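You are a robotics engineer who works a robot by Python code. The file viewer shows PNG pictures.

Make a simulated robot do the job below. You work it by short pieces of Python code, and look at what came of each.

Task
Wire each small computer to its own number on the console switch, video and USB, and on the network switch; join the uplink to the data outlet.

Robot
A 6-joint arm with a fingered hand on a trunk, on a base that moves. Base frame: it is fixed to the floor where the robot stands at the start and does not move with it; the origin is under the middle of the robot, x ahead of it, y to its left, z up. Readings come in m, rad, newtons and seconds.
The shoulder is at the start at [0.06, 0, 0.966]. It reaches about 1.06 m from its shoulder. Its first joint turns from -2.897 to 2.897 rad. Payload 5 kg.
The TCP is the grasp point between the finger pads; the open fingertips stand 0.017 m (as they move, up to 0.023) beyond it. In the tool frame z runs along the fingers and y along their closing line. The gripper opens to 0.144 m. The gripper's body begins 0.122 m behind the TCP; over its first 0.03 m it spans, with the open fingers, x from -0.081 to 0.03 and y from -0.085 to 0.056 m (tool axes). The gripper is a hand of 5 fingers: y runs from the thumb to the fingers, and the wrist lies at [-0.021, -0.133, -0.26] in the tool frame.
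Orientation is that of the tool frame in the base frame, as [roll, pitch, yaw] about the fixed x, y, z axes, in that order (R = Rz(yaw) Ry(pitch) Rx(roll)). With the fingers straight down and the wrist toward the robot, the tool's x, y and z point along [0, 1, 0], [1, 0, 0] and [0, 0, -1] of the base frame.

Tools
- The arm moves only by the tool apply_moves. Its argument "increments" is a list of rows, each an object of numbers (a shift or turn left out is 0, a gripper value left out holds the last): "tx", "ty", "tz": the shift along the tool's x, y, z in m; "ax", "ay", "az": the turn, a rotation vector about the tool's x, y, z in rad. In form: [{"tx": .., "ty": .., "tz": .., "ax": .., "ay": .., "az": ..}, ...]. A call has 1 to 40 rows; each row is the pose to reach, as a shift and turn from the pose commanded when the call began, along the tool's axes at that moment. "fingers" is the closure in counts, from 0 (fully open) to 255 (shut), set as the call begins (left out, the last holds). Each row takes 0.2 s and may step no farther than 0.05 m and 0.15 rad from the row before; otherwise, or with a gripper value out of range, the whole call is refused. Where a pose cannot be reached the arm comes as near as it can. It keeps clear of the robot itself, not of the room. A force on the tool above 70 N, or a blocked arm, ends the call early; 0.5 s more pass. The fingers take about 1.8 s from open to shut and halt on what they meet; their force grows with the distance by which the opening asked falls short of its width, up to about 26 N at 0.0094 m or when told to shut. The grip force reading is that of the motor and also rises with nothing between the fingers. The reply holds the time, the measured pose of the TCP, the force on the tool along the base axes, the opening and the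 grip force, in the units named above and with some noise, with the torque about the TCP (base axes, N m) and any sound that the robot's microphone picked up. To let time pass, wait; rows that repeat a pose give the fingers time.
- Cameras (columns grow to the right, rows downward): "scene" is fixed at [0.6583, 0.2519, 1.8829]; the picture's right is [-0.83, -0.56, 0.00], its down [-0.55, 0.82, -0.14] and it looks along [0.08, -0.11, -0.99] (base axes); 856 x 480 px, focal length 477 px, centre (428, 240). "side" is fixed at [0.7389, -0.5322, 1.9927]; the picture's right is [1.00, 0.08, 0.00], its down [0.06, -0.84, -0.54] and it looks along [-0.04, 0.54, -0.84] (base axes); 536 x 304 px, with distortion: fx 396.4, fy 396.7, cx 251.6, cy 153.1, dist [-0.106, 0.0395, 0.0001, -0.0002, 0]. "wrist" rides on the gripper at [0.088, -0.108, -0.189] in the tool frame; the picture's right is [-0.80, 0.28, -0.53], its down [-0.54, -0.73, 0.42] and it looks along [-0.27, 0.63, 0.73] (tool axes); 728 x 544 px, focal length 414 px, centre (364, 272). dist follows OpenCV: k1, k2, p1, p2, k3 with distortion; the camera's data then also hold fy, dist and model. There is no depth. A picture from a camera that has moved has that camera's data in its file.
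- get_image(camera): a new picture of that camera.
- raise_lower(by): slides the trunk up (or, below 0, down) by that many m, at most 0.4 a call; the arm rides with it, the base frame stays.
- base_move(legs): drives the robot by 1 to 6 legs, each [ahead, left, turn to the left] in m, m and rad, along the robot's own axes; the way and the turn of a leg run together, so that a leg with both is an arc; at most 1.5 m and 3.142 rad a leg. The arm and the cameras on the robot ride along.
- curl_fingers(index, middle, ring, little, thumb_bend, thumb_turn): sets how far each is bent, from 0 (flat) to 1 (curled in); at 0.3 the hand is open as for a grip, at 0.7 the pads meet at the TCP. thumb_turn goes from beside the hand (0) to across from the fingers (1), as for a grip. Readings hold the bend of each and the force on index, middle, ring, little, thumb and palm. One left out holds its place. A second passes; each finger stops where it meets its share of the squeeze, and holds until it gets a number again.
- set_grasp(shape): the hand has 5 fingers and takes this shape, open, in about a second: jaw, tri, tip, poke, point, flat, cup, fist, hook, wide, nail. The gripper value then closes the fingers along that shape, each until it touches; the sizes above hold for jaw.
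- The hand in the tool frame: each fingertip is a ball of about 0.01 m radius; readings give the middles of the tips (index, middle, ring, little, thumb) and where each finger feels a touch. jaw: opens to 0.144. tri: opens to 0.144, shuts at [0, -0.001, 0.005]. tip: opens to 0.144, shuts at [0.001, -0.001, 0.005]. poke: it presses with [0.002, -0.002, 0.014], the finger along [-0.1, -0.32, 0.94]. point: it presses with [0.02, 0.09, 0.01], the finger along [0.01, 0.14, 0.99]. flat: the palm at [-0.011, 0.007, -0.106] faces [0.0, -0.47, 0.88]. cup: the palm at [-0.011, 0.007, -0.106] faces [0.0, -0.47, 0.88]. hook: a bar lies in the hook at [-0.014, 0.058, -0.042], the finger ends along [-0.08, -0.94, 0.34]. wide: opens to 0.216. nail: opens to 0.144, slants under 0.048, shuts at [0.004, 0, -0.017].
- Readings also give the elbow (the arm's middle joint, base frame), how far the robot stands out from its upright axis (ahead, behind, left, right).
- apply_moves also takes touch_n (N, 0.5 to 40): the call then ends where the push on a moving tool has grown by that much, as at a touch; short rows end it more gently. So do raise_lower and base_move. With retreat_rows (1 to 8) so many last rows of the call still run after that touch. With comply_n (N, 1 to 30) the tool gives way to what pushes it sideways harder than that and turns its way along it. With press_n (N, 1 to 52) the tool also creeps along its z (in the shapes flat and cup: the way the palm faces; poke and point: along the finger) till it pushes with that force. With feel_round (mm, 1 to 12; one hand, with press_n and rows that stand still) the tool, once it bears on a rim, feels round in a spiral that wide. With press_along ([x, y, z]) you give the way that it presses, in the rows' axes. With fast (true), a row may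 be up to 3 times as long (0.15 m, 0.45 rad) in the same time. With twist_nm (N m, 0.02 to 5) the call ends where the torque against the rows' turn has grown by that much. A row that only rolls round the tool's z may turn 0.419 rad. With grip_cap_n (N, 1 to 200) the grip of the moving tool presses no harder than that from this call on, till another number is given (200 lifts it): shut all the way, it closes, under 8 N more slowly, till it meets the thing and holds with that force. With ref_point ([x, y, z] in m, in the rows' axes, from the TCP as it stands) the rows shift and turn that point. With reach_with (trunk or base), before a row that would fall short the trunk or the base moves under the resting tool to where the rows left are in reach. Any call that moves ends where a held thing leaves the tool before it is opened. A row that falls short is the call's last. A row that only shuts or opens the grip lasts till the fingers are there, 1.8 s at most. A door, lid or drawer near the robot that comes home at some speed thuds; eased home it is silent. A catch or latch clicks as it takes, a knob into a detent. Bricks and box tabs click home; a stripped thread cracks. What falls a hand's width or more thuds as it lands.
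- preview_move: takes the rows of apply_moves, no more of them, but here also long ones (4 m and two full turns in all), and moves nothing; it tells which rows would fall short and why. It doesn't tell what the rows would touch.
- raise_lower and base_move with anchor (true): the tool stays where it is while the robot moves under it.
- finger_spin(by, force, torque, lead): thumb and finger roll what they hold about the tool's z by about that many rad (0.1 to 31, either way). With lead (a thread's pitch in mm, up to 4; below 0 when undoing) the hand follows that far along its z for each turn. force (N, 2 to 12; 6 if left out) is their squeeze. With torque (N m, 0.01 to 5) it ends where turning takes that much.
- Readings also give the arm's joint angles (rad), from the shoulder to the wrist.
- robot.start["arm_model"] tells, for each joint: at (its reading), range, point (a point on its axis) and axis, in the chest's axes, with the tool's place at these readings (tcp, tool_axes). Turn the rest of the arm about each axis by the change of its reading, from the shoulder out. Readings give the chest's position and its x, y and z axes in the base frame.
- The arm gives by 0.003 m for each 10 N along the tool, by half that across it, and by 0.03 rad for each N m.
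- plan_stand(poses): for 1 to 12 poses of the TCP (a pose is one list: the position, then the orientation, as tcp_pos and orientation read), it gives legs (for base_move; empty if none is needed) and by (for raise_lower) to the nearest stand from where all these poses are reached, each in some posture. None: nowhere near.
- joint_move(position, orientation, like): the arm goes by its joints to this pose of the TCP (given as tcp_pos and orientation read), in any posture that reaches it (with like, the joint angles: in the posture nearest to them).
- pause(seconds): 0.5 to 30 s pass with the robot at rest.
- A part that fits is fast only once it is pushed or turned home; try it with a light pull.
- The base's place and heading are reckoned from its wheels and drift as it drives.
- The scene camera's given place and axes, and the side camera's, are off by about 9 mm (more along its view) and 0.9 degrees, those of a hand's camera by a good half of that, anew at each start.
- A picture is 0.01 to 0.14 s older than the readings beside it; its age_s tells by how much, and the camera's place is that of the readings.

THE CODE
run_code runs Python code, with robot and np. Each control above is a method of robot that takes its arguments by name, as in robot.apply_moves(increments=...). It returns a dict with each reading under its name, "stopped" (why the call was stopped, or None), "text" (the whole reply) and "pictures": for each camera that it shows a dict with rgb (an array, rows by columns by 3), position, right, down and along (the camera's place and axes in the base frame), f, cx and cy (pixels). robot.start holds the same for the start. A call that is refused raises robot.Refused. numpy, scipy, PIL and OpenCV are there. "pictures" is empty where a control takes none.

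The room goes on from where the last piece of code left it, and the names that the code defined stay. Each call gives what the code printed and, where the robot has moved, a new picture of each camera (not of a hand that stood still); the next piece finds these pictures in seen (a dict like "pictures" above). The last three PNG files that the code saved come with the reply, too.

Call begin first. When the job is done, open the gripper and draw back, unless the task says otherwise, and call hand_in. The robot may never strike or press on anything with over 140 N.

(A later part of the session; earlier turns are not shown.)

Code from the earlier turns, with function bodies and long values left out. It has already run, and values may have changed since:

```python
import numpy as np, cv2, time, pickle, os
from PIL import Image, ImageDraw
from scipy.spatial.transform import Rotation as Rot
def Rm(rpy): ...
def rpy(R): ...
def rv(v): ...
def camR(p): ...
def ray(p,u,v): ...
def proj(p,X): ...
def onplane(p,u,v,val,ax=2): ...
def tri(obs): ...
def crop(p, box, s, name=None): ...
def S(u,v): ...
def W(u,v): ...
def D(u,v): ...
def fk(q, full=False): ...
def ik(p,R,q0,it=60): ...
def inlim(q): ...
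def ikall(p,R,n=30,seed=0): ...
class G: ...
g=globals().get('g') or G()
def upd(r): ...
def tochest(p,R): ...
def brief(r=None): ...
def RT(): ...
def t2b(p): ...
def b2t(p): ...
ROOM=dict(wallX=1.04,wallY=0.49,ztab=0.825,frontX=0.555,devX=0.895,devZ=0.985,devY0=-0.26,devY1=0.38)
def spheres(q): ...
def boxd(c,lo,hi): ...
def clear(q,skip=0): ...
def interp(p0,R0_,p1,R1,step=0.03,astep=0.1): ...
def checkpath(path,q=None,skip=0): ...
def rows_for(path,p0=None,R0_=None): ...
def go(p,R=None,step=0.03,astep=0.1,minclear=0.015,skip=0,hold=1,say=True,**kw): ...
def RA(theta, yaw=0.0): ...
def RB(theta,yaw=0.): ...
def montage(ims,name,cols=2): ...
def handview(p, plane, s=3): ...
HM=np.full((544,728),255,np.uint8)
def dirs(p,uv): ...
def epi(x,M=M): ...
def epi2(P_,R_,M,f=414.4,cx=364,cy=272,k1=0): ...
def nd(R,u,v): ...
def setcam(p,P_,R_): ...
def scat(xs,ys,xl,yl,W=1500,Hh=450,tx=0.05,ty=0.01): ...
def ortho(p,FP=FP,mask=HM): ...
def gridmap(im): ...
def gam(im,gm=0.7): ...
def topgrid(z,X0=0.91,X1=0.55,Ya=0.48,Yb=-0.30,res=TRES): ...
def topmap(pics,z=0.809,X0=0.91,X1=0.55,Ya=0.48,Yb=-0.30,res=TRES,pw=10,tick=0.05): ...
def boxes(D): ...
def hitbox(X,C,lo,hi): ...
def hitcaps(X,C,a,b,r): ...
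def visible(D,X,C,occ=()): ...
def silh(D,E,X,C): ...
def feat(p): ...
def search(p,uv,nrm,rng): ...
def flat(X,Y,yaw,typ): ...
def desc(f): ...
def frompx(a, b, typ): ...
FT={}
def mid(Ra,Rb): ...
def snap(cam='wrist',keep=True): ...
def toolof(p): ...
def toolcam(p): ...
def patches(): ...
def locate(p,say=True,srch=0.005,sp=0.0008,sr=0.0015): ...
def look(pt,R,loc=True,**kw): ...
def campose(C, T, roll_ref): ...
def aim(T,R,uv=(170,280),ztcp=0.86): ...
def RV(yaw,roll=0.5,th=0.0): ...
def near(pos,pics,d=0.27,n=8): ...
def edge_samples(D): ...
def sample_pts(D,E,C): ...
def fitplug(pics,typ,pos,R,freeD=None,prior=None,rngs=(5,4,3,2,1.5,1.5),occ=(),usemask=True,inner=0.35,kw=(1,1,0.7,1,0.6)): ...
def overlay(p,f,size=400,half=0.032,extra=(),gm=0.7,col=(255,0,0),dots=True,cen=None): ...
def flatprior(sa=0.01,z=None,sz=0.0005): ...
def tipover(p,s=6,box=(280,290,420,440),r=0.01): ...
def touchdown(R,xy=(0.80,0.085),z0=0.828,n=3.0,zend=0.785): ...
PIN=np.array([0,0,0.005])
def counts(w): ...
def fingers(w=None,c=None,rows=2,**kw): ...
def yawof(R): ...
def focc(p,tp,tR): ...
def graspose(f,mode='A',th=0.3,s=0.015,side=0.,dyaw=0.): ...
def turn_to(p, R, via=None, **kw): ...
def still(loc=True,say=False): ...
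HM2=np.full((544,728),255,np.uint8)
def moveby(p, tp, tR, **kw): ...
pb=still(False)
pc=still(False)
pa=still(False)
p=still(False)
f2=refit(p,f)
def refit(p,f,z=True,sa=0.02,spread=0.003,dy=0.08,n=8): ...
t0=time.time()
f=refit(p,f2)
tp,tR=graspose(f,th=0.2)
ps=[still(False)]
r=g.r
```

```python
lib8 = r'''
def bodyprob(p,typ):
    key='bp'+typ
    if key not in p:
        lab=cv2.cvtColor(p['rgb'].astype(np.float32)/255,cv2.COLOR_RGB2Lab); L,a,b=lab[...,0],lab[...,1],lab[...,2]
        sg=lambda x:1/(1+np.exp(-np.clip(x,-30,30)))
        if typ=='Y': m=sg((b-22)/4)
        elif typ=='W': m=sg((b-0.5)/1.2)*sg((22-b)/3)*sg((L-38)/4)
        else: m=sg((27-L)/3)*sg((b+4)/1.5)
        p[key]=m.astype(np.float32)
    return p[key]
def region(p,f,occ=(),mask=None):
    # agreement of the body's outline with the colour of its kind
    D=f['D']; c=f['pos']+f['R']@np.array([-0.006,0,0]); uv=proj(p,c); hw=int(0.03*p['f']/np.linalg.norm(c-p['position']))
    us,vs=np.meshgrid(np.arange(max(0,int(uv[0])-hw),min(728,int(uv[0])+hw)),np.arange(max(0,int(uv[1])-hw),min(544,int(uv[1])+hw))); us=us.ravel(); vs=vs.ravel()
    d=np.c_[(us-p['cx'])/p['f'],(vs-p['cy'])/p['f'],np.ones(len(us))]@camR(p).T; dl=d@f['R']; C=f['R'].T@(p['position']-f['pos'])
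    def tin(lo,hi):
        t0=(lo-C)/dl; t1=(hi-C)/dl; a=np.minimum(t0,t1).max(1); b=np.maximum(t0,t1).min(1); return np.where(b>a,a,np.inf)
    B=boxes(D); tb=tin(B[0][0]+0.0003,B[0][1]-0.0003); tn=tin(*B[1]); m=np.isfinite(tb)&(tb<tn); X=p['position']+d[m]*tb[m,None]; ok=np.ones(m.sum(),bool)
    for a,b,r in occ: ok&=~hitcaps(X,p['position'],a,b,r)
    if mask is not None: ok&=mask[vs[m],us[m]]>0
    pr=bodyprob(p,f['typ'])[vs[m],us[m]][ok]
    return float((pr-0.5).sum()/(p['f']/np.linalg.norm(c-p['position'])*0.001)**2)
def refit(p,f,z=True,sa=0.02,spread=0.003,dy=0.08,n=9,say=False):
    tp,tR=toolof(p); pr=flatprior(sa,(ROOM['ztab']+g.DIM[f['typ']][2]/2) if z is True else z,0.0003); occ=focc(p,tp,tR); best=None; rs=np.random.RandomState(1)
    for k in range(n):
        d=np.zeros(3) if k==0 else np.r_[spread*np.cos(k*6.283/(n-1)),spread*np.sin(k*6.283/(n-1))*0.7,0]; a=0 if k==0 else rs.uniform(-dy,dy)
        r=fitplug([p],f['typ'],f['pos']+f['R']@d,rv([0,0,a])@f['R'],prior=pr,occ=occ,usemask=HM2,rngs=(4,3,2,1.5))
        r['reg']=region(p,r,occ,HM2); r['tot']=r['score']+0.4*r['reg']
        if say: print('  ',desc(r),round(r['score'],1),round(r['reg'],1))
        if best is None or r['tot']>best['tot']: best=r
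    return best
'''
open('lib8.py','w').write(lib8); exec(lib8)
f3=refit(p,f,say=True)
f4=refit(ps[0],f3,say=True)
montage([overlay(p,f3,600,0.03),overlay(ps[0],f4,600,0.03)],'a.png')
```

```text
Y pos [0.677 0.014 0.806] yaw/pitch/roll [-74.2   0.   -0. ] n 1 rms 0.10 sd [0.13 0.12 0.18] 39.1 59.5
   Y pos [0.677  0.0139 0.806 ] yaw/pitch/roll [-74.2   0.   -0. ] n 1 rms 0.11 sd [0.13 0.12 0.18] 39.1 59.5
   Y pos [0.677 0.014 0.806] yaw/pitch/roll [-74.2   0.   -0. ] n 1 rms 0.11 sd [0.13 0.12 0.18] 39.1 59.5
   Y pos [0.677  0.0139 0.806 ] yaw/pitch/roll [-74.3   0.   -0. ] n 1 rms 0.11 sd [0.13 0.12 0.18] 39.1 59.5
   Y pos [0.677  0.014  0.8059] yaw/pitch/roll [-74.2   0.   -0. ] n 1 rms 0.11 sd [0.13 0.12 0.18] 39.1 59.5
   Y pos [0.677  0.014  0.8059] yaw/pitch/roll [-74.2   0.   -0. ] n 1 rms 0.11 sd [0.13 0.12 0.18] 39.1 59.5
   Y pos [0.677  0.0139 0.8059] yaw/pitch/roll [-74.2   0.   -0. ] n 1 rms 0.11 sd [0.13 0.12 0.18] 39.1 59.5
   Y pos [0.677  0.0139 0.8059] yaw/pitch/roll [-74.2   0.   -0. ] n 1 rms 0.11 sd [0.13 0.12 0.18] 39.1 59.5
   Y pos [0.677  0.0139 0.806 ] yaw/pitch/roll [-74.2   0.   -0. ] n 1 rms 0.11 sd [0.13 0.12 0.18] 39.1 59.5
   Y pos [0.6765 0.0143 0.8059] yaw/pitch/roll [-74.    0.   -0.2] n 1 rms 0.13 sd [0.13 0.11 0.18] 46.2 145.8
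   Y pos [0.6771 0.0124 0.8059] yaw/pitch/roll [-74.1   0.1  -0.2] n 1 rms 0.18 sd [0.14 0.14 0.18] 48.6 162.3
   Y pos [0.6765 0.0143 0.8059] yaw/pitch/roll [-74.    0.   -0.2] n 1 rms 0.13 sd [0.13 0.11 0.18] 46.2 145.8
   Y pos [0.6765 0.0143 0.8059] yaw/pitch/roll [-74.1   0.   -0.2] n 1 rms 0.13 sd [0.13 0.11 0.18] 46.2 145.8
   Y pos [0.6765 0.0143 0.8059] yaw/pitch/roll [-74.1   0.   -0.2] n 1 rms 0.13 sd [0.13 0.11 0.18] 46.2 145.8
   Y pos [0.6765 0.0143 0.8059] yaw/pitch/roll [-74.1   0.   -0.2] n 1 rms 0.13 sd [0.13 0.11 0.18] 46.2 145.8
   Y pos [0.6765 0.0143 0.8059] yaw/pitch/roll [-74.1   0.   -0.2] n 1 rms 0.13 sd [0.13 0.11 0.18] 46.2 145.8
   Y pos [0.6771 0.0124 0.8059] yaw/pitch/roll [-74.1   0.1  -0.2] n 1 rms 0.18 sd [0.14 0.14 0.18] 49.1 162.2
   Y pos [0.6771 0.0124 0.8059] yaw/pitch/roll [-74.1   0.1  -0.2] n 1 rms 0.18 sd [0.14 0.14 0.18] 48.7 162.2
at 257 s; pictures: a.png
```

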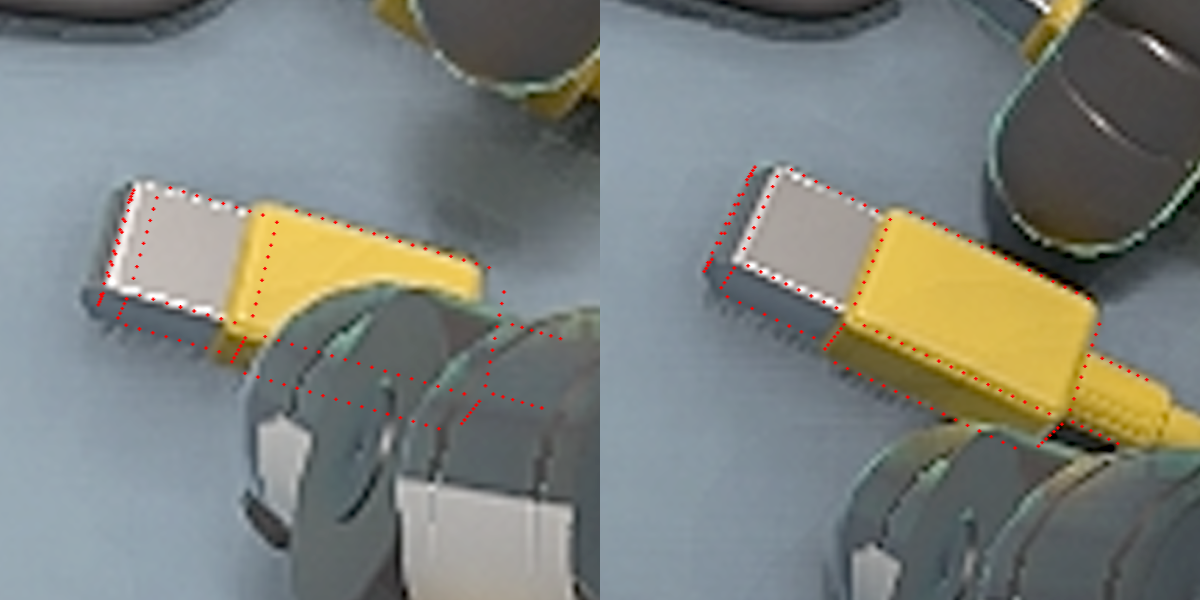

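```python
lib9 = r'''
from scipy.spatial import ConvexHull
def hullfaces(V):
    h=ConvexHull(V); out=[]
    for eq in h.equations:
        if any(np.abs(eq[:3]-o[0]).max()<1e-4 for o in out): continue
        idx=np.where(np.abs(V@eq[:3]+eq[3])<1e-7)[0]; P_=V[idx]; c=P_.mean(0); a=P_[0]-c; a/=np.linalg.norm(a); b=np.cross(eq[:3],a)
        out.append((eq[:3].copy(),P_[np.argsort(np.arctan2((P_-c)@b,(P_-c)@a))]))
    return out
_MC={}
def mesh(D):
    key=tuple(np.round(D,7))
    if key in _MC: return _MC[key]
    c=0.00085; S=[(a,b,d) for a in (-1,1) for b in (-1,1) for d in (-1,1)]; hf=D[:3]/2
    V=np.array([np.array(s)*(hf-c*(1-np.eye(3)[k]))-[D[0]/2,0,0] for s in S for k in range(3)])
    ring=lambda x,w,h,e:[(x,a*(w-e*k),b*(h-e*(1-k))) for a in (-1,1) for b in (-1,1) for k in (0,1)]
    Nn=np.array(ring(0,D[4]/2,D[5]/2,0.0004)+ring(D[3]-D[8],D[4]/2,D[5]/2,0.0004)+ring(D[3],D[4]/2-D[9],D[5]/2-D[10],0.0004))
    cyl=lambda x0,x1,r:np.array([(x,r*np.cos(a),r*np.sin(a)) for x in (x0,x1) for a in (np.arange(10)+0.5)*np.pi/5])
    m=dict(body=hullfaces(V),nose=hullfaces(Nn),rel=hullfaces(cyl(-D[0]-D[6],-D[0],D[7]/2*1.02)),cord=hullfaces(cyl(-D[0]-D[6]-0.006,-D[0]-D[6],D[7]/2-0.001)))
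    if len(_MC)>60: _MC.clear()
    _MC[key]=m; return m
SS=5
def render(p,D,pos,R,box,cols=None):
    m=mesh(D); C=R.T@(p['position']-pos); x0,y0,x1,y1=box
    order=['cord','rel','body','nose'] if C[0]>0 else (['nose','body','rel','cord'] if C[0]<-D[0] else ['cord','rel','nose','body'])
    lab=np.zeros(((y1-y0)*SS,(x1-x0)*SS),np.uint8); base=dict(body=1,nose=40,rel=80,cord=100); M_=camR(p).T@R; t=camR(p).T@(pos-p['position'])
    for nm in order:
        for k,(n,V) in enumerate(m[nm]):
            if n@(C-V[0])<=0: continue
            c=V@M_.T+t; uv=(c[:,:2]/c[:,2:]*p['f']+[p['cx']-x0+0.5,p['cy']-y0+0.5])*SS-0.5
            cen=uv.mean(0); dv=uv-cen; uv=uv-0.35*dv/(np.linalg.norm(dv,axis=1,keepdims=True)+1e-9)
            cv2.fillConvexPoly(lab,np.round(uv*16).astype(np.int32),base[nm]+k,cv2.LINE_8,4)
    return lab
def down(a,sig):
    a=cv2.resize(a,(a.shape[1]//SS,a.shape[0]//SS),interpolation=cv2.INTER_AREA)
    return cv2.GaussianBlur(a,(0,0),sig) if sig>0 else a
def occmask(p,occ,box,pos,mask):
    x0,y0,x1,y1=box; m=np.ones((y1-y0,x1-x0),np.uint8); dp=np.linalg.norm(pos-p['position'])
    for a,b,r in occ:
        for t in np.linspace(0,1,8):
            c=a+(b-a)*t; d=(c-p['position'])@p['along']
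            if d<0.02 or np.linalg.norm(c-p['position'])>dp+0.014: continue
            uv=proj(p,c)-[x0,y0]; cv2.circle(m,(int(uv[0]*16),int(uv[1]*16)),int(r/d*p['f']*16),0,-1,cv2.LINE_8,4)
    if mask is not None: m&=(mask[y0:y1,x0:x1]>0)
    return m>0
def ycc(p):
    if 'ycc' not in p:
        a=cv2.cvtColor(p['rgb'].astype(np.float32)/255,cv2.COLOR_RGB2Lab); a[...,1:]*=1.3; p['ycc']=a
    return p['ycc']
def synfit(pics,typ,pos,R,prior=None,occs=None,sigs=(2.0,1.3,0.8,0.5,0.5),freeD=None,D=None,mask='auto',inner=3):
    D=(g.DIM[typ] if D is None else D).copy(); pos=np.array(pos,float); R=np.array(R); fd=list(freeD or []); p0,R0_,D0=pos.copy(),R.copy(),D.copy()
    def app(x):
        Dn=D.copy(); Dn[fd]+=x[6:]; return Dn,pos+x[:3],R@rv(x[3:6]*50)
    def pri(x):
        Dn,pn,Rn=app(x); return np.r_[(pn-p0)/0.01,Rot.from_matrix(R0_.T@Rn).as_rotvec()/0.3,(Dn-D0)[fd]/0.001,prior(pn,Rn) if prior else []]
    n=6+len(fd)
    for sig in sigs:
        ctx=[]
        for i,p in enumerate(pics):
            ends=proj(p,np.array([[D[3],0,0],[-D[0]-D[6]-0.006,0,0]])@R.T+pos); mg=0.013*p['f']/np.linalg.norm(pos-p['position'])+10; Hh,Ww=p['rgb'].shape[:2]
            box=(max(0,int(ends[:,0].min()-mg)),max(0,int(ends[:,1].min()-mg)),min(Ww,int(ends[:,0].max()+mg)),min(Hh,int(ends[:,1].max()+mg)))
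            if box[2]-box[0]<15 or box[3]-box[1]<15: continue
            I=ycc(p)[box[1]:box[3],box[0]:box[2]]; mk=(HM2 if occs is not None else HM) if isinstance(mask,str) else mask
            ok=occmask(p,occs[i] if occs is not None else (),box,pos,mk if p['cam']=='wrist' else None); okf=ok.astype(np.float32)
            lab=render(p,D,pos,R,box); al=down((lab>0).astype(np.float32),0)
            dist=cv2.distanceTransform((al<0.05).astype(np.uint8),cv2.DIST_L2,3); out=((dist>0.9+0.9*sig)&ok).astype(np.float32)
            Bg=(cv2.GaussianBlur(I*out[...,None],(0,0),1.2+sig)+0.002*cv2.GaussianBlur(I*out[...,None],(0,0),7))/((cv2.GaussianBlur(out,(0,0),1.2+sig)+0.002*cv2.GaussianBlur(out,(0,0),7))[...,None]+1e-9)
            Ib=cv2.GaussianBlur(I*okf[...,None],(0,0),sig*0.9)/(cv2.GaussianBlur(okf,(0,0),sig*0.9)[...,None]+1e-6)
            cd=down(((lab>=100)).astype(np.float32),1.0)>0.05
            use=ok&(dist<1.5+1.5*sig)&~cd&(cv2.GaussianBlur(okf,(0,0),sig)>0.8)
            if use.sum()<30: continue
            ctx.append(dict(p=p,box=box,Bg=Bg,Ib=Ib,use=use,I=I))
        if not ctx: break
        sg=np.hypot(sig*0.9,0.35)
        for it in range(inner):
            JS=[];RS=[]; tot=0; cnt=0
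            for c in ctx:
                p,box,use=c['p'],c['box'],c['use']; lab=render(p,D,pos,R,box); ids=[k for k in np.unique(lab) if k>0]
                A=np.stack([down((lab==k).astype(np.float32),sg)[use] for k in ids],1); y=c['Ib'][use]-(1-A.sum(1))[:,None]*c['Bg'][use]
                ids=np.array(ids); mean=np.zeros((len(ids),3))
                for grp in ((ids<40)|(ids>=80),(ids>=40)&(ids<80)):
                    a=A[:,grp].sum(1)
                    if a.max()>0.3: mean[grp]=np.median(c['Ib'][use][a>0.8*a.max()],0)
                w=np.ones(len(y)); col=np.zeros((len(ids),3))
                for rep in range(2):
                    for ch in range(3):
                        lam=(0.4 if ch==0 else 1.5)*np.where((ids>=40)&(ids<80),0.7,2.0); col[:,ch]=np.linalg.solve((A*w[:,None]).T@A+np.diag(lam),(A*w[:,None]).T@y[:,ch]+lam*mean[:,ch])
                    e=y-A@col; w=1/(1+(e**2).sum(1)/64.)
                lut=np.zeros((256,4),np.float32); lut[:,:3]=np.median(mean,0); lut[40:80,:3]=mean[(ids>=40)&(ids<80)][0] if ((ids>=40)&(ids<80)).any() else 50; lut[ids,:3]=col; lut[:,3]=1; lut[0]=0
                def syn(x):
                    im=down(lut[render(p,*app(x),box)],sg)[use]; return im[:,:3]+(1-im[:,3:])*c['Bg'][use]
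                h=0.6*np.linalg.norm(pos-p['position'])/p['f']*max(1,sig*0.7); Jc=[]
                for k in range(n):
                    dx=np.zeros(n); dx[k]=h*(1.5 if k==3 else 1); Jc.append(((syn(dx)-syn(-dx))/(2*dx[k])*np.sqrt(w)[:,None]).ravel())
                sc=1/(22.*max(1,sig*0.5)); JS.append(np.array(Jc).T*sc); RS.append((e*np.sqrt(w)[:,None]).ravel()*sc); tot+=np.log1p((e**2).sum(1)/64.).sum(); cnt+=len(e); c['syn']=(lut,lab)
            r0=pri(np.zeros(n)); Jp=np.array([(pri(1e-5*np.eye(n)[k])-r0)/1e-5 for k in range(n)]).T
            J=np.vstack(JS+[Jp]); r=np.concatenate(RS+[-r0]); Hs=J.T@J; x=np.linalg.solve(Hs,J.T@r)*1.4; m=np.abs(x).max()
            if m>0.002: x*=0.002/m
            D,pos,R=app(x)
    if not ctx: return dict(pos=pos,R=R,D=D,typ=typ,n=0,rms=9,sd=np.ones(6),pics=[],score=0)
    return dict(pos=pos,R=R,D=D,typ=typ,n=len(ctx),rms=tot/cnt,sd=np.sqrt(np.diag(np.linalg.inv(Hs))),pics=[c['p'] for c in ctx],score=-tot/cnt)
def coarse(p,f,occ,mask,sx=0.006,sy=0.005,sa=0.2,R_axis=None):
    # best shift and turn in the plug's plane, by the colour of the body against its surround
    D=f['D']; bp=bodyprob(p,f['typ']); best=(-1e9,None,None)
    ends=proj(p,np.array([[D[3],0,0],[-D[0]-D[6]-0.006,0,0]])@f['R'].T+f['pos']); k=p['f']/np.linalg.norm(f['pos']-p['position']); mg=(0.02+max(sx,sy))*k
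    box=(max(0,int(ends[:,0].min()-mg)),max(0,int(ends[:,1].min()-mg)),min(728,int(ends[:,0].max()+mg)),min(544,int(ends[:,1].max()+mg)))
    ok=occmask(p,occ,box,f['pos'],mask); S_=((bp[box[1]:box[3],box[0]:box[2]]-0.5)*ok).astype(np.float32)
    c0=f['pos']+f['R']@np.array([-0.012,0,0]); Jm=np.array([proj(p,c0+0.001*f['R'][:,a])-proj(p,c0) for a in (0,1)]).T/0.001
    for a in np.linspace(-sa,sa,2*int(sa/0.05)+1):
        R=f['R']@rv([0,0,a]); pos=c0+R@np.array([0.012,0,0]); lab=render(p,D,pos,R,box); T=down(((lab>0)&((lab<40)|(lab>=80))&(lab<100)).astype(np.float32),0); Tn=down(((lab>=40)&(lab<80)).astype(np.float32),0)
        T=T-(0.3*Tn if f['typ']!='W' else 0); m=int(max(sx,sy)*k)+1
        cc=cv2.matchTemplate(cv2.copyMakeBorder(S_,m,m,m,m,cv2.BORDER_CONSTANT,value=0),T.astype(np.float32),cv2.TM_CCORR)
        sh=np.stack(np.meshgrid(np.arange(-m,m+1),np.arange(-m,m+1)),-1)@np.linalg.inv(Jm).T; cc=cc-1e6*((np.abs(sh[...,0])>sx)|(np.abs(sh[...,1])>sy))-3*abs(a)/0.05
        j,i=np.unravel_index(cc.argmax(),cc.shape)
        if cc[j,i]>best[0]: best=(cc[j,i],pos+f['R'][:,:2]@sh[j,i],R)
    return best[1],best[2]
def refit(p,f,z=True,sa=0.02,co=True,sx=0.006,sy=0.005,sang=0.2):
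    ps=p if isinstance(p,list) else [p]; occs=[focc(q,*toolof(q)) for q in ps]; f=dict(f); f['D']=g.DIM[f['typ']]
    pos,R=coarse(ps[0],f,occs[0],HM2,sx,sy,sang) if co else (f['pos'],f['R'])
    pr=flatprior(sa,(ROOM['ztab']+g.DIM[f['typ']][2]/2) if z is True else z,0.0003)
    return synfit(ps,f['typ'],pos,R,prior=pr,occs=occs,sigs=(1.3,0.8,0.5,0.5))
'''
open('lib9.py','w').write(lib9); exec(lib9)
t0=time.time(); f3=refit(p,f); print(desc(f3),time.time()-t0)
f4=refit(ps[0],f); print(desc(f4))
ims=[overlay(p,f3,480,0.03),overlay(ps[0],f4,480,0.03)]
for k in ('Y1a','Y1b','W2a','W2b','K3a','K3b'):
    F_=FT[k]; r=synfit(F_['pics'][:5],k[0],F_['pos'],F_['R'],prior=flatprior(0.002),freeD=[0,1,2,3,4,5,7,8,10],sigs=(0.8,0.5,0.5)); print(k,desc(r),(r['D']*1000).round(1)); ims.append(overlay(r['pics'][0],r,480,0.03))
montage(ims,'a.png',4)
```

```text
Y pos [0.6777 0.0117 0.806 ] yaw/pitch/roll [-74.4   0.5   0.6] n 1 rms 0.35 sd [0.15 0.11 0.28] 1.4684584140777588
Y pos [0.6773 0.012  0.8059] yaw/pitch/roll [-74.2   0.1   0.2] n 1 rms 0.31 sd [0.17 0.07 0.26]
Y1a Y pos [0.7611 0.0408 0.8066] yaw/pitch/roll [114.5   0.1  -0. ] n 5 rms 0.28 sd [0.05 0.03 0.06] [23.6 13.9  9.5 13.1 11.8  7.8  9.   6.8  1.9  0.3  1.9]
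Y1b Y pos [0.7306 0.0239 0.8066] yaw/pitch/roll [117.2   0.1  -0. ] n 5 rms 0.23 sd [0.04 0.03 0.06] [23.7 13.8  9.5 13.1 11.5  7.6  9.   6.8  1.9  0.3  1.7]
W2a W pos [0.7222 0.1356 0.806 ] yaw/pitch/roll [-108.3    0.1    0. ] n 5 rms 0.25 sd [0.06 0.07 0.09] [23.7 15.7  7.2  9.1 12.1  4.4  9.   6.2  1.9  0.5  1.1]
W2b W pos [0.6914 0.143  0.8045] yaw/pitch/roll [-104.1    0.     0. ] n 5 rms 0.18 sd [0.05 0.06 0.08] [23.7 15.7  7.2  9.1 11.6  4.5  9.   6.1  1.8  0.5  1.1]
K3a K pos [0.6033 0.3132 0.8056] yaw/pitch/roll [86.6  0.  -0. ] n 4 rms 0.11 sd [0.07 0.07 0.11] [23.4 19.3  9.5  9.2 14.1  4.6  9.   7.1  2.   0.6  1.2]
K3b K pos [0.582  0.3164 0.8054] yaw/pitch/roll [85.6 -0.   0. ] n 3 rms 0.07 sd [0.08 0.08 0.18] [23.6 19.6  9.5  9.2 14.2  4.7  9.   7.2  2.1  0.6  1.2]
at 257 s; pictures: a.png
```

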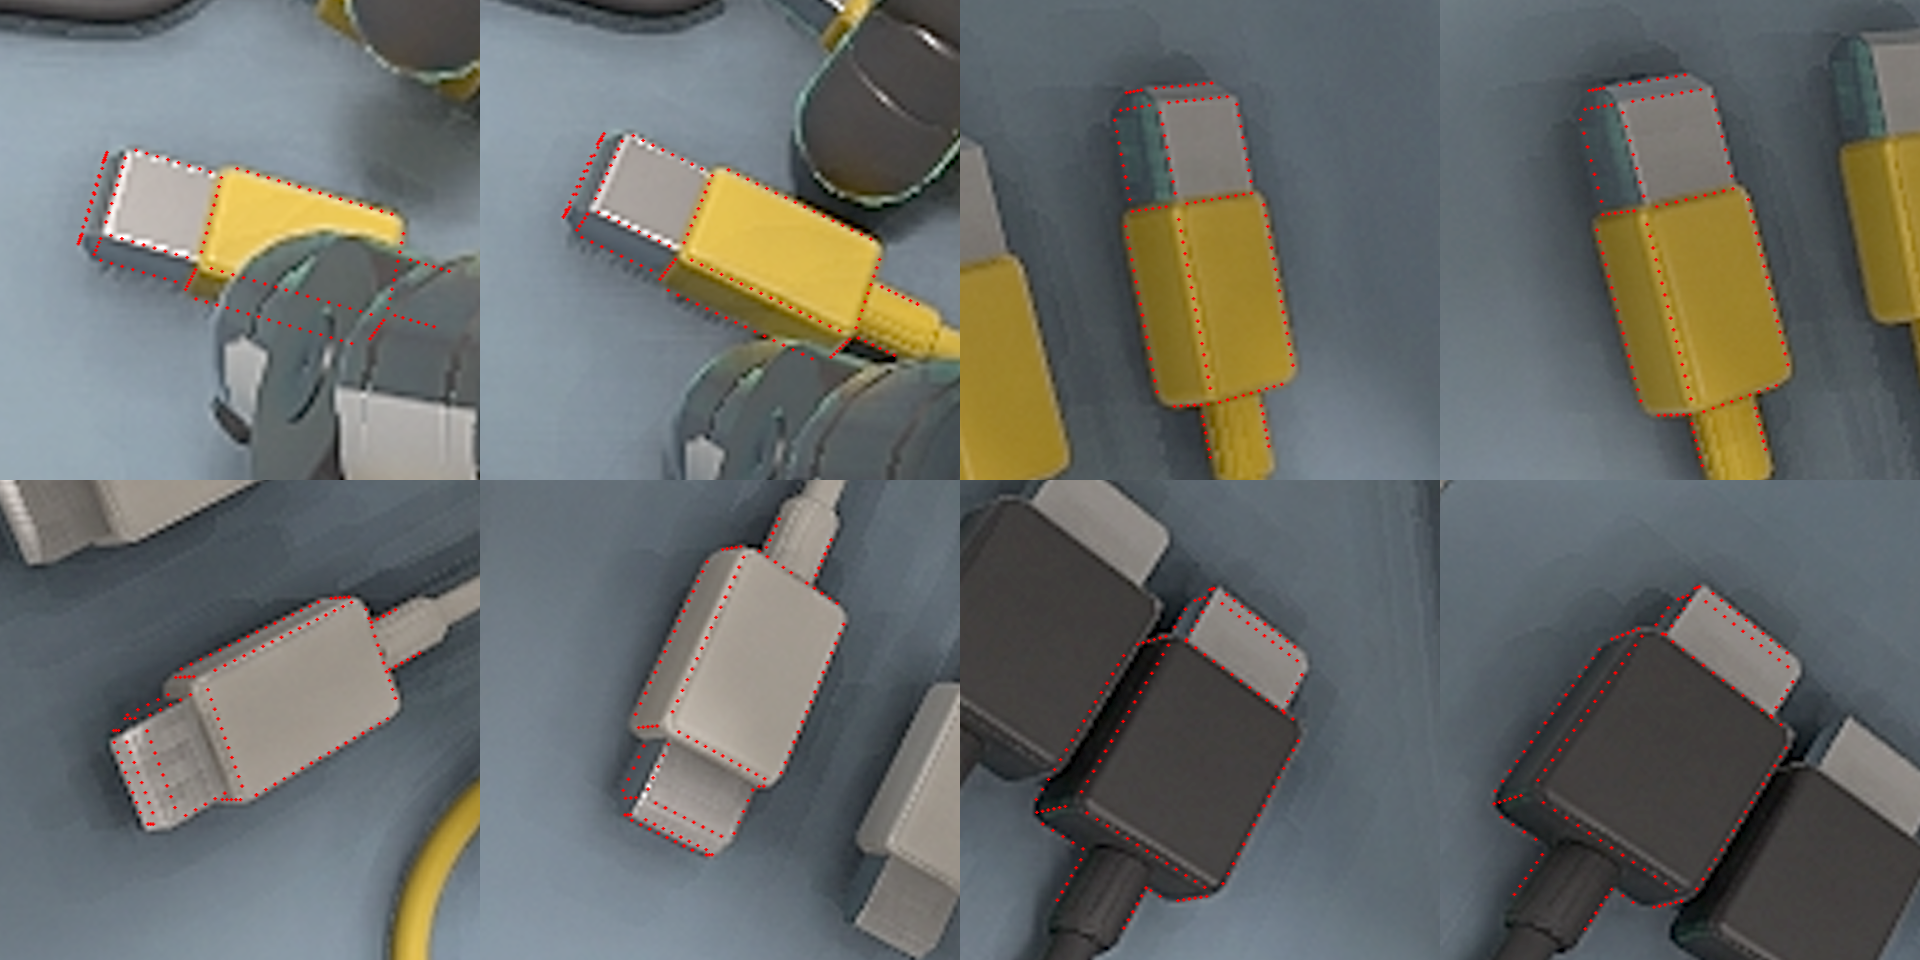

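```python
g.DIM={'Y':np.array([23.7,13.85,9.6,13.1,11.7,7.8,9,6.8,1.9,0.5,1.8])*1e-3,'W':np.array([23.7,15.7,7.3,9.1,11.8,4.5,9,6.15,1.9,0.5,1.1])*1e-3,'K':np.array([23.6,19.6,9.6,9.2,14.1,4.6,9,7.1,2,0.6,1.2])*1e-3}
ROOM['ztab']=0.8011
lib10 = r'''
def intool(f,p):
    tp,tR=toolof(p); h=dict(f); h['pos']=tR.T@(f['pos']-tp); h['R']=tR.T@f['R']; return h
def inworld(h,tp,tR):
    f=dict(h); f['pos']=tp+tR@h['pos']; f['R']=tR@h['R']; return f
def hdesc(h):
    sg=np.sign(h['R'][1,1]); a=h['R'][:,0]; pin=h['R'].T@(PIN-h['pos']); tip=h['pos']+a*h['D'][3]
    return '%s tilt %.1f yaw %.1f roll %.1f pinch(mm) %s tip %s rms %.2f sd %s'%(h['typ'],np.degrees(np.arctan2(a[2],-sg*a[0])),np.degrees(np.arcsin(a[1])),np.degrees(np.arcsin(h['R'][1,2])),(pin*1000).round(1),(tip*1000).round(1),h['rms'],(h['sd'][:6]*[1000,1000,1000,2865,2865,2865]).round(2))
def inhand(ps,h,co=True,sx=0.004,sy=0.003,sang=0.15,ymid=0.0,sa=0.06,sroll=0.08,sz=0.001):
    ps=ps if isinstance(ps,list) else [ps]; qs=[]; occs=[]
    for p in ps:
        q=toolcam(p); qs.append(q); occs.append(focc(p,np.zeros(3),np.eye(3)))
    h=dict(h); h['D']=g.DIM[h['typ']]; pin0=h['R'].T@(PIN+[0,ymid,0]-h['pos']); R0_=h['R']
    def pr(pn,Rn):
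        pin=Rn.T@(PIN+[0,ymid,0]-pn); w=Rot.from_matrix(R0_.T@Rn).as_rotvec()
        return np.r_[pin[1]/0.0005,(pin[2]-pin0[2])/sz,w[0]/sroll,w[1]/sa,w[2]/sa]
    pos,R=coarse(qs[0],h,occs[0],HM2,sx,sy,sang) if co else (h['pos'],h['R'])
    r=synfit(qs,h['typ'],pos,R,prior=pr,occs=occs,sigs=(1.3,0.8,0.5,0.5)); return r
def hover(p,h,size=500,half=0.03,**kw): return overlay(toolcam(p),h,size,half,**kw)
'''
open('lib10.py','w').write(lib10); exec(lib10)
f4=refit(ps[0],f4); h0=intool(f4,ps[0]); print(hdesc(h0))
for q in ps[2:]:
    h=inhand(q,h0); print(hdesc(h))
go(g.p+[0,0,0.03],step=0.01)
R1=RA(0.2,0.0); turn_to(t2b((0.78,-0.03,0.87)),R1,step=0.02)
p=still(); h=inhand(p,h); print(hdesc(h),g.r['finger forces'],g.r.get('touch'))
montage([hover(ps[-1],h),hover(p,h)],'a.png')
```

```text
Y tilt 11.8 yaw -0.0 roll 1.0 pinch(mm) [-17.2   1.3   7.4] tip [28.1  1.2 18.5] rms 0.30 sd [0.18 0.07 0.26 0.57 0.7  0.43]
Y tilt 11.5 yaw 0.1 roll 2.1 pinch(mm) [-17.5   0.3   6.6] tip [28.7  0.1 17.6] rms 0.41 sd [0.17 0.25 0.4  0.96 0.93 0.53]
Y tilt 11.6 yaw -0.6 roll 2.3 pinch(mm) [-17.6   0.3   7.2] tip [28.6 -0.2 18.2] rms 0.48 sd [0.19 0.28 0.45 0.96 0.97 0.59]
Y tilt 10.8 yaw -0.9 roll 1.3 pinch(mm) [-17.7   0.1   7.1] tip [28.9 -0.5 17.7] rms 0.52 sd [0.19 0.26 0.45 0.99 0.94 0.59]
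Y tilt 11.5 yaw -0.7 roll 3.3 pinch(mm) [-17.7   0.2   7.3] tip [28.7 -0.6 18.2] rms 0.57 sd [0.19 0.28 0.46 1.05 0.95 0.63]
t 257.9 p [0.6633, 0.1254, 0.8637] o [3.139, -0.198, -1.149] F [-0.5, 1.0, 0.2] w 0.0105 ff [4.4, 0.0, 0.1, 0.0, 4.3, 0.0] q [-0.237, 0.588, 0.0, 1.382, -1.025, 2.29, 2.346] stop None
t 260.7 p [0.7597, 0.0934, 0.8665] o [3.138, -0.194, -0.04] F [-0.2, 1.2, 0.2] w 0.006 ff [0.1, 0.0, 0.0, 0.0, 0.1, 0.0] q [-0.248, 0.412, 0.0, 1.641, -1.147, 1.555, 1.871] stop stopped in row 13: the held thing left the tool; the commanded pose is now the measured one
Y tilt 12.1 yaw -0.7 roll 10.6 pinch(mm) [-13.6  -0.4   9.1] tip [24.2 -2.4 19.3] rms 1.01 sd [0.47 0.47 0.73 2.71 1.96 1.66] [0.0, 0.0, 0.0, 0.0, 0.0, 0.0] None
at 261 s; pictures: scene, wrist, side, a.png
```

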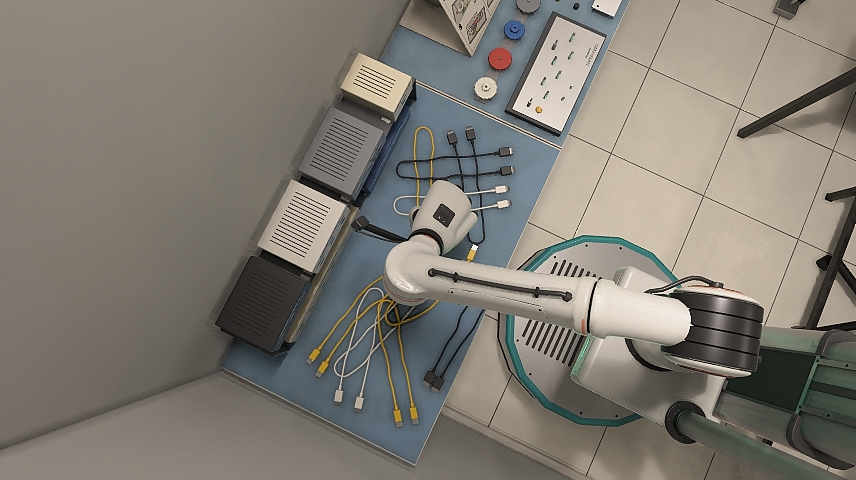

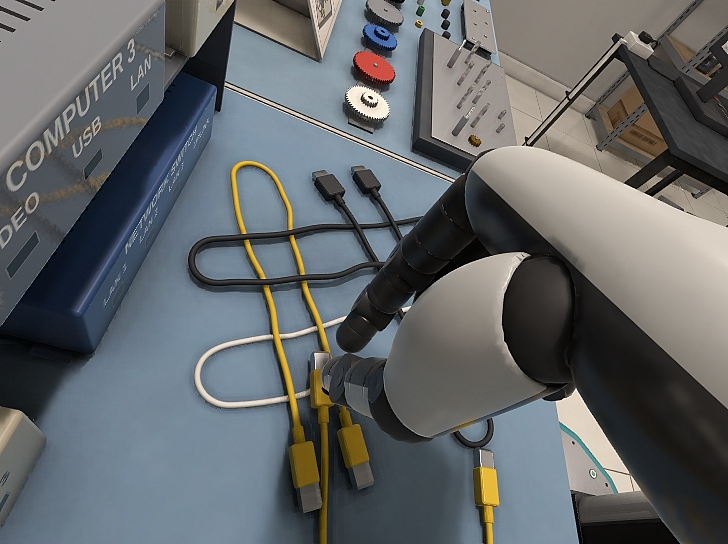

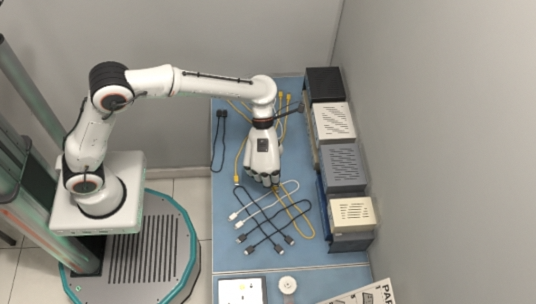

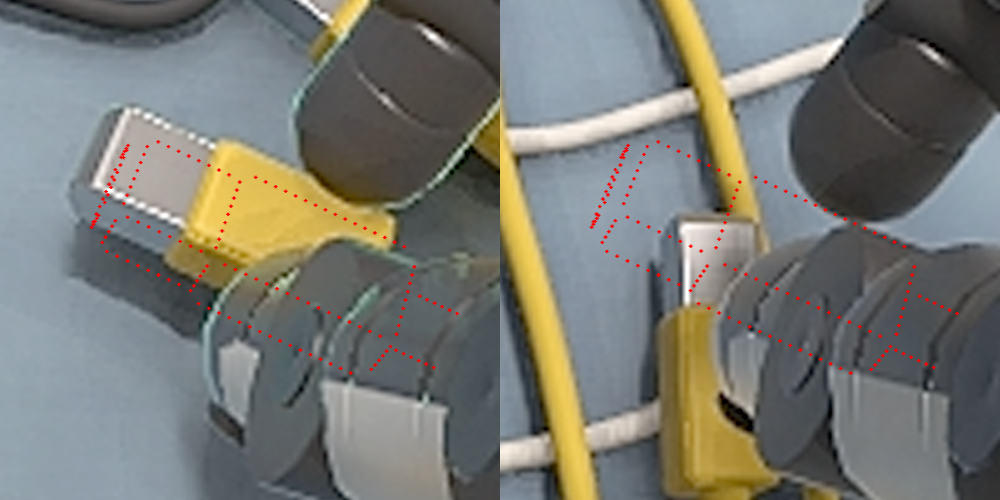

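```python
fingers(0.03)
pp=[look((0.76,-0.03,0.93),RV(0.6)),look((0.72,0.0,0.92),RV(1.4,0.4)),look((0.70,0.14,0.92),RV(1.3,0.4))]
Image.fromarray(topmap(pp)).save('a.png')
```

```text
locate (20, 0.17, array([-0.9, -0. , -0.4,  0.2, -0.1,  0.7]))
locate (15, 0.11, array([-0. , -0.1, -0. , -0.3, -0.7,  0.4]))
locate (28, 0.11, array([-0.4,  0.4, -1. , -1.5, -0.1,  1.9]))
at 270 s; pictures: scene, wrist, side, a.png
```

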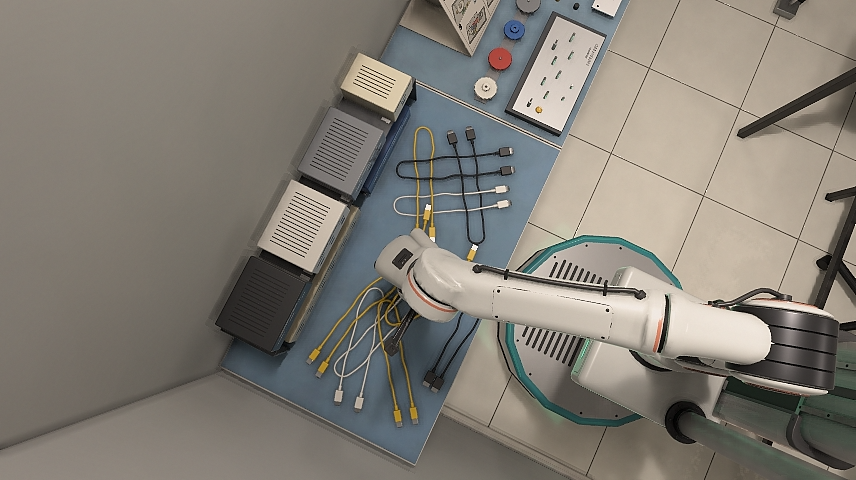

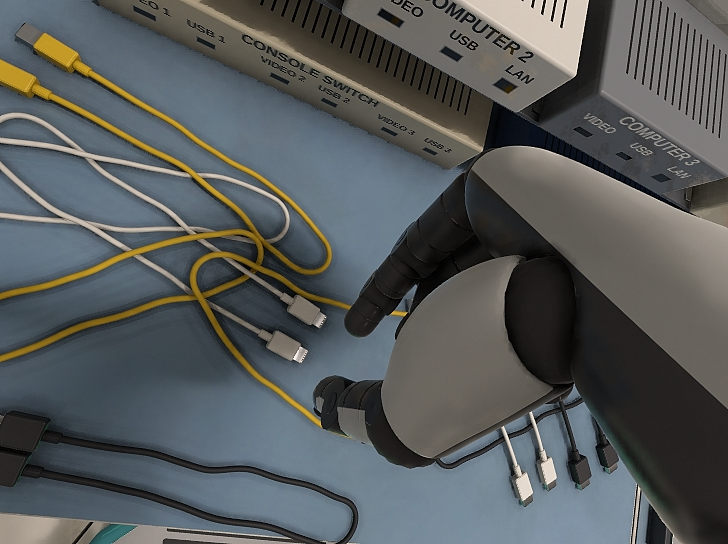

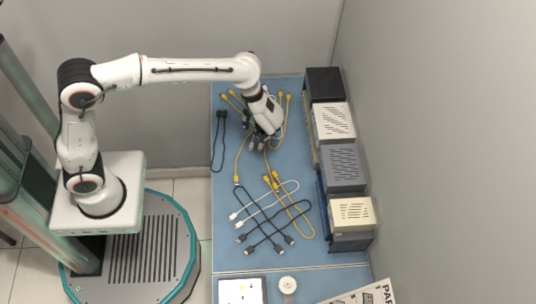

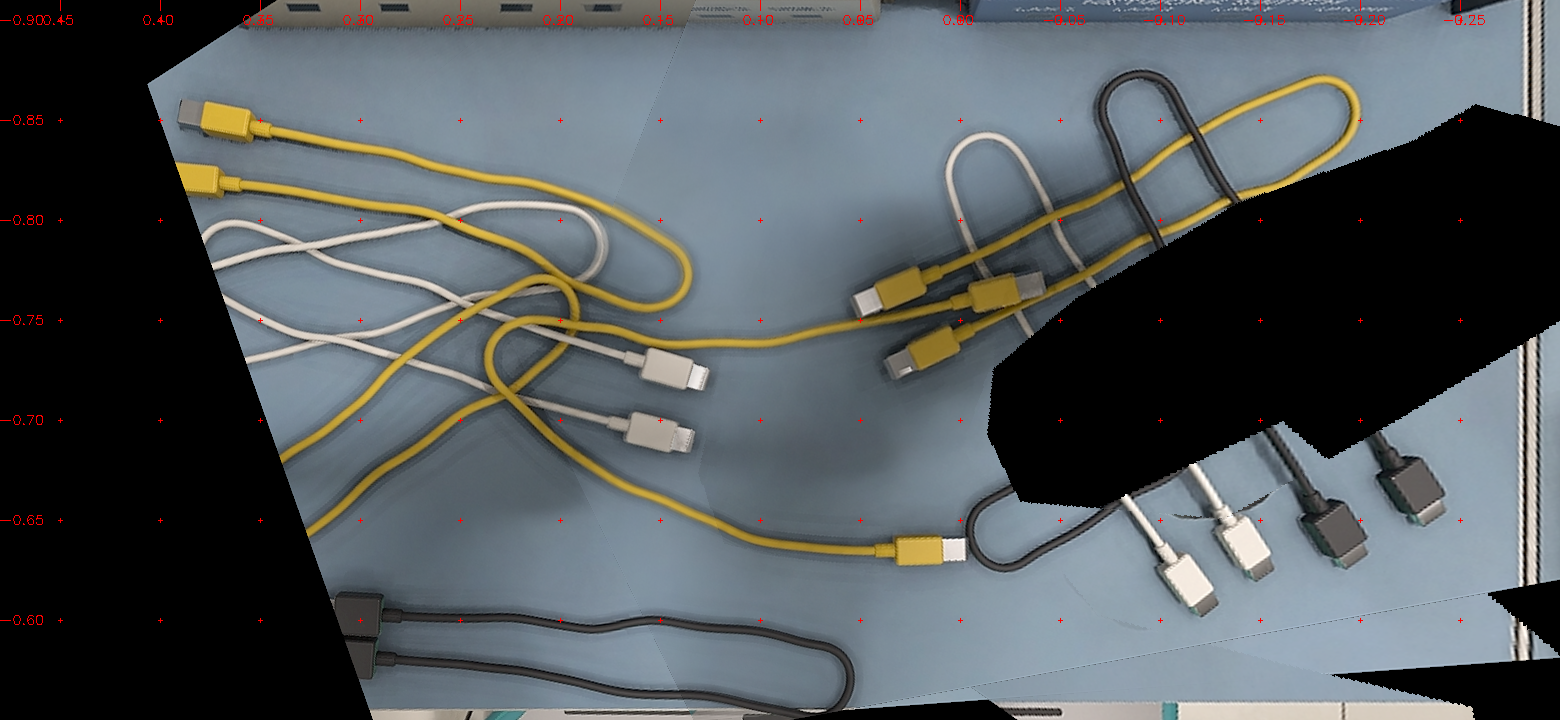

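```python
go(t2b((0.81,0.09,0.87)),RA(0.0,0.8))
upd(robot.set_grasp(shape='nail')); r=fingers(0.024,grip_cap_n=200); print(r['width'],r['fingertips'])
def touchdown2(R,xy=(0.82,0.085),z0=0.804,n=4.0):
    go(t2b((*xy,z0)),R,minclear=-0.05,say=False)
    r=go(t2b((*xy,z0-0.02)),R,step=0.001,minclear=-0.08,touch_n=n,say=False,hold=0)
    go(g.p-[0,0,0.001],minclear=-0.08,say=False)
    r=upd(robot.pause(seconds=0.5)); p=snap(); locate(p,say=False); tp,tR=toolof(p)
    print('  tcp z',tp[2].round(4),g.p[2],'tips z',[float((tp+tR@t)[2].round(4)) for t in p['tips'][[0,4]]],'touch',r.get('touch'),'F',r['mean force'],r['finger forces'],p['tips'][[0,4]].tolist())
    go(g.p+[0,0,0.012],minclear=-0.08,say=False); return p
for th,ro in ((0,0),(0,0.08),(0,-0.08),(0.2,0),(0.2,0.08),(0.2,-0.08)):
    print(th,ro); p=touchdown2(RA(th,0.8)@rv([ro,0,0]))
crop(p,(280,250,440,480),4,'a.png')
```

```text
t 272.2 p [0.7871, 0.2069, 0.8683] o [3.131, -0.001, 0.954] F [-0.4, -0.3, 0.9] w 0.0305 ff [0.0, 0.0, 0.1, 0.1, 0.1, 0.0] q [-0.335, 0.372, 0.0, 1.674, -1.04, 1.068, 1.227] stop None
0.0249 [[0.0043, 0.0218, -0.0163], [-0.0132, -0.0056, -0.0664], [-0.0352, -0.009, -0.0785], [-0.051, -0.0123, -0.0878], [0.0033, -0.0232, -0.0178]]
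0 0
t 280.9 p [0.8034, 0.2042, 0.7943] o [3.138, -0.003, 0.945] F [0.2, -1.2, 3.4] w 0.0241 ff [3.3, 0.0, 0.0, 0.0, 0.0, 0.0] q [-0.318, 0.494, 0.0, 1.688, -1.079, 0.942, 1.381] stop stopped in row 15: the force on the tool changed by as much as was asked; the commanded pose now lies on the row's line, as far along as the tool got
  tcp z 0.7941 0.794 tips z [0.8102, 0.8118] touch [[0.0096, 0.0172, -0.0054], None, None, None, None] F [0.69, 0.1, 3.96] [2.8, 0.0, 0.1, 0.1, 0.1, 0.0] [[0.003, 0.0222, -0.0159], [0.0033, -0.0232, -0.0178]]
0 0.08
t 286.4 p [0.7987, 0.2042, 0.7959] o [-3.063, 0.004, 0.948] F [0.4, -0.7, 1.2] w 0.025 ff [1.3, 0.0, 0.1, 0.0, 0.0, 0.1] q [-0.284, 0.497, 0.0, 1.651, -0.946, 0.953, 1.232] stop stopped in row 12: the force on the tool changed by as much as was asked; the commanded pose now lies on the row's line, as far along as the tool got
  tcp z 0.7947 0.7952 tips z [0.8089, 0.8143] touch [[0.0091, 0.0167, -0.0064], None, None, None, None] F [-0.76, -0.62, 1.87] [2.1, 0.0, 0.0, 0.1, 0.0, 0.0] [[0.0031, 0.0227, -0.016], [0.0033, -0.0232, -0.0178]]
0 -0.08
t 292.2 p [0.7986, 0.2039, 0.7942] o [3.062, -0.004, 0.942] F [-0.1, -0.2, 2.6] w 0.0238 ff [0.1, 0.0, 0.1, 0.0, 1.9, 0.0] q [-0.351, 0.48, 0.0, 1.74, -1.213, 0.949, 1.52] stop stopped in row 12: the force on the tool changed by as much as was asked; the commanded pose now lies on the row's line, as far along as the tool got
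  tcp z 0.7947 0.7942 tips z [0.8118, 0.8111] touch [None, None, None, None, [0.0031, -0.0239, -0.0064]] F [-1.28, 0.61, 2.76] [0.0, 0.0, 0.1, 0.1, 2.7, 0.2] [[0.0028, 0.0223, -0.0153], [0.0038, -0.0232, -0.0183]]
0.2 0
t 298.0 p [0.8015, 0.2025, 0.7942] o [-3.14, -0.203, 0.947] F [-0.7, 0.5, 0.3] w 0.0241 ff [0.0, 0.0, 0.1, 0.0, 0.4, 0.0] q [-0.267, 0.401, 0.0, 1.857, -1.101, 0.66, 1.658] stop stopped in row 13: the force on the tool changed by as much as was asked; the commanded pose now lies on the row's line, as far along as the tool got
  tcp z 0.7934 0.794 tips z [0.8095, 0.8117] touch [[-0.0028, 0.0151, -0.0071], None, None, None, [-0.0029, -0.0154, -0.0069]] F [0.32, 0.06, 2.48] [1.4, 0.0, 0.0, 0.0, 1.1, 0.0] [[0.0032, 0.0218, -0.0158], [0.0024, -0.0228, -0.0182]]
0.2 0.08
t 303.7 p [0.8017, 0.2037, 0.7947] o [-3.064, -0.203, 0.946] F [-0.1, 0.1, 1.4] w 0.0246 ff [1.4, 0.0, 0.0, 0.0, 0.0, 0.0] q [-0.232, 0.407, 0.0, 1.819, -0.908, 0.649, 1.461] stop stopped in row 14: the force on the tool changed by as much as was asked; the commanded pose now lies on the row's line, as far along as the tool got
  tcp z 0.7943 0.7947 tips z [0.809, 0.8143] touch [[0.0011, 0.0225, -0.0067], None, None, None, None] F [-0.56, 0.33, 2.58] [2.8, 0.0, 0.0, 0.0, 0.0, 0.0] [[0.0029, 0.022, -0.0162], [0.0024, -0.0228, -0.0182]]
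0.2 -0.08
t 309.6 p [0.7979, 0.2032, 0.7955] o [3.069, -0.197, 0.945] F [-1.0, -0.8, 1.5] w 0.0252 ff [0.0, 0.0, 0.0, 0.0, 1.0, 0.0] q [-0.305, 0.393, 0.0, 1.895, -1.276, 0.703, 1.82] stop stopped in row 13: the force on the tool changed by as much as was asked; the commanded pose now lies on the row's line, as far along as the tool got
  tcp z 0.7949 0.7957 tips z [0.8129, 0.8112] touch [None, None, None, None, [-0.0037, -0.0271, -0.0066]] F [-1.5, 0.25, 3.22] [0.0, 0.0, 0.0, 0.0, 3.3, 0.1] [[0.0026, 0.0234, -0.0161], [0.0024, -0.0236, -0.0179]]
at 311 s; pictures: scene, wrist, side, a.png
```

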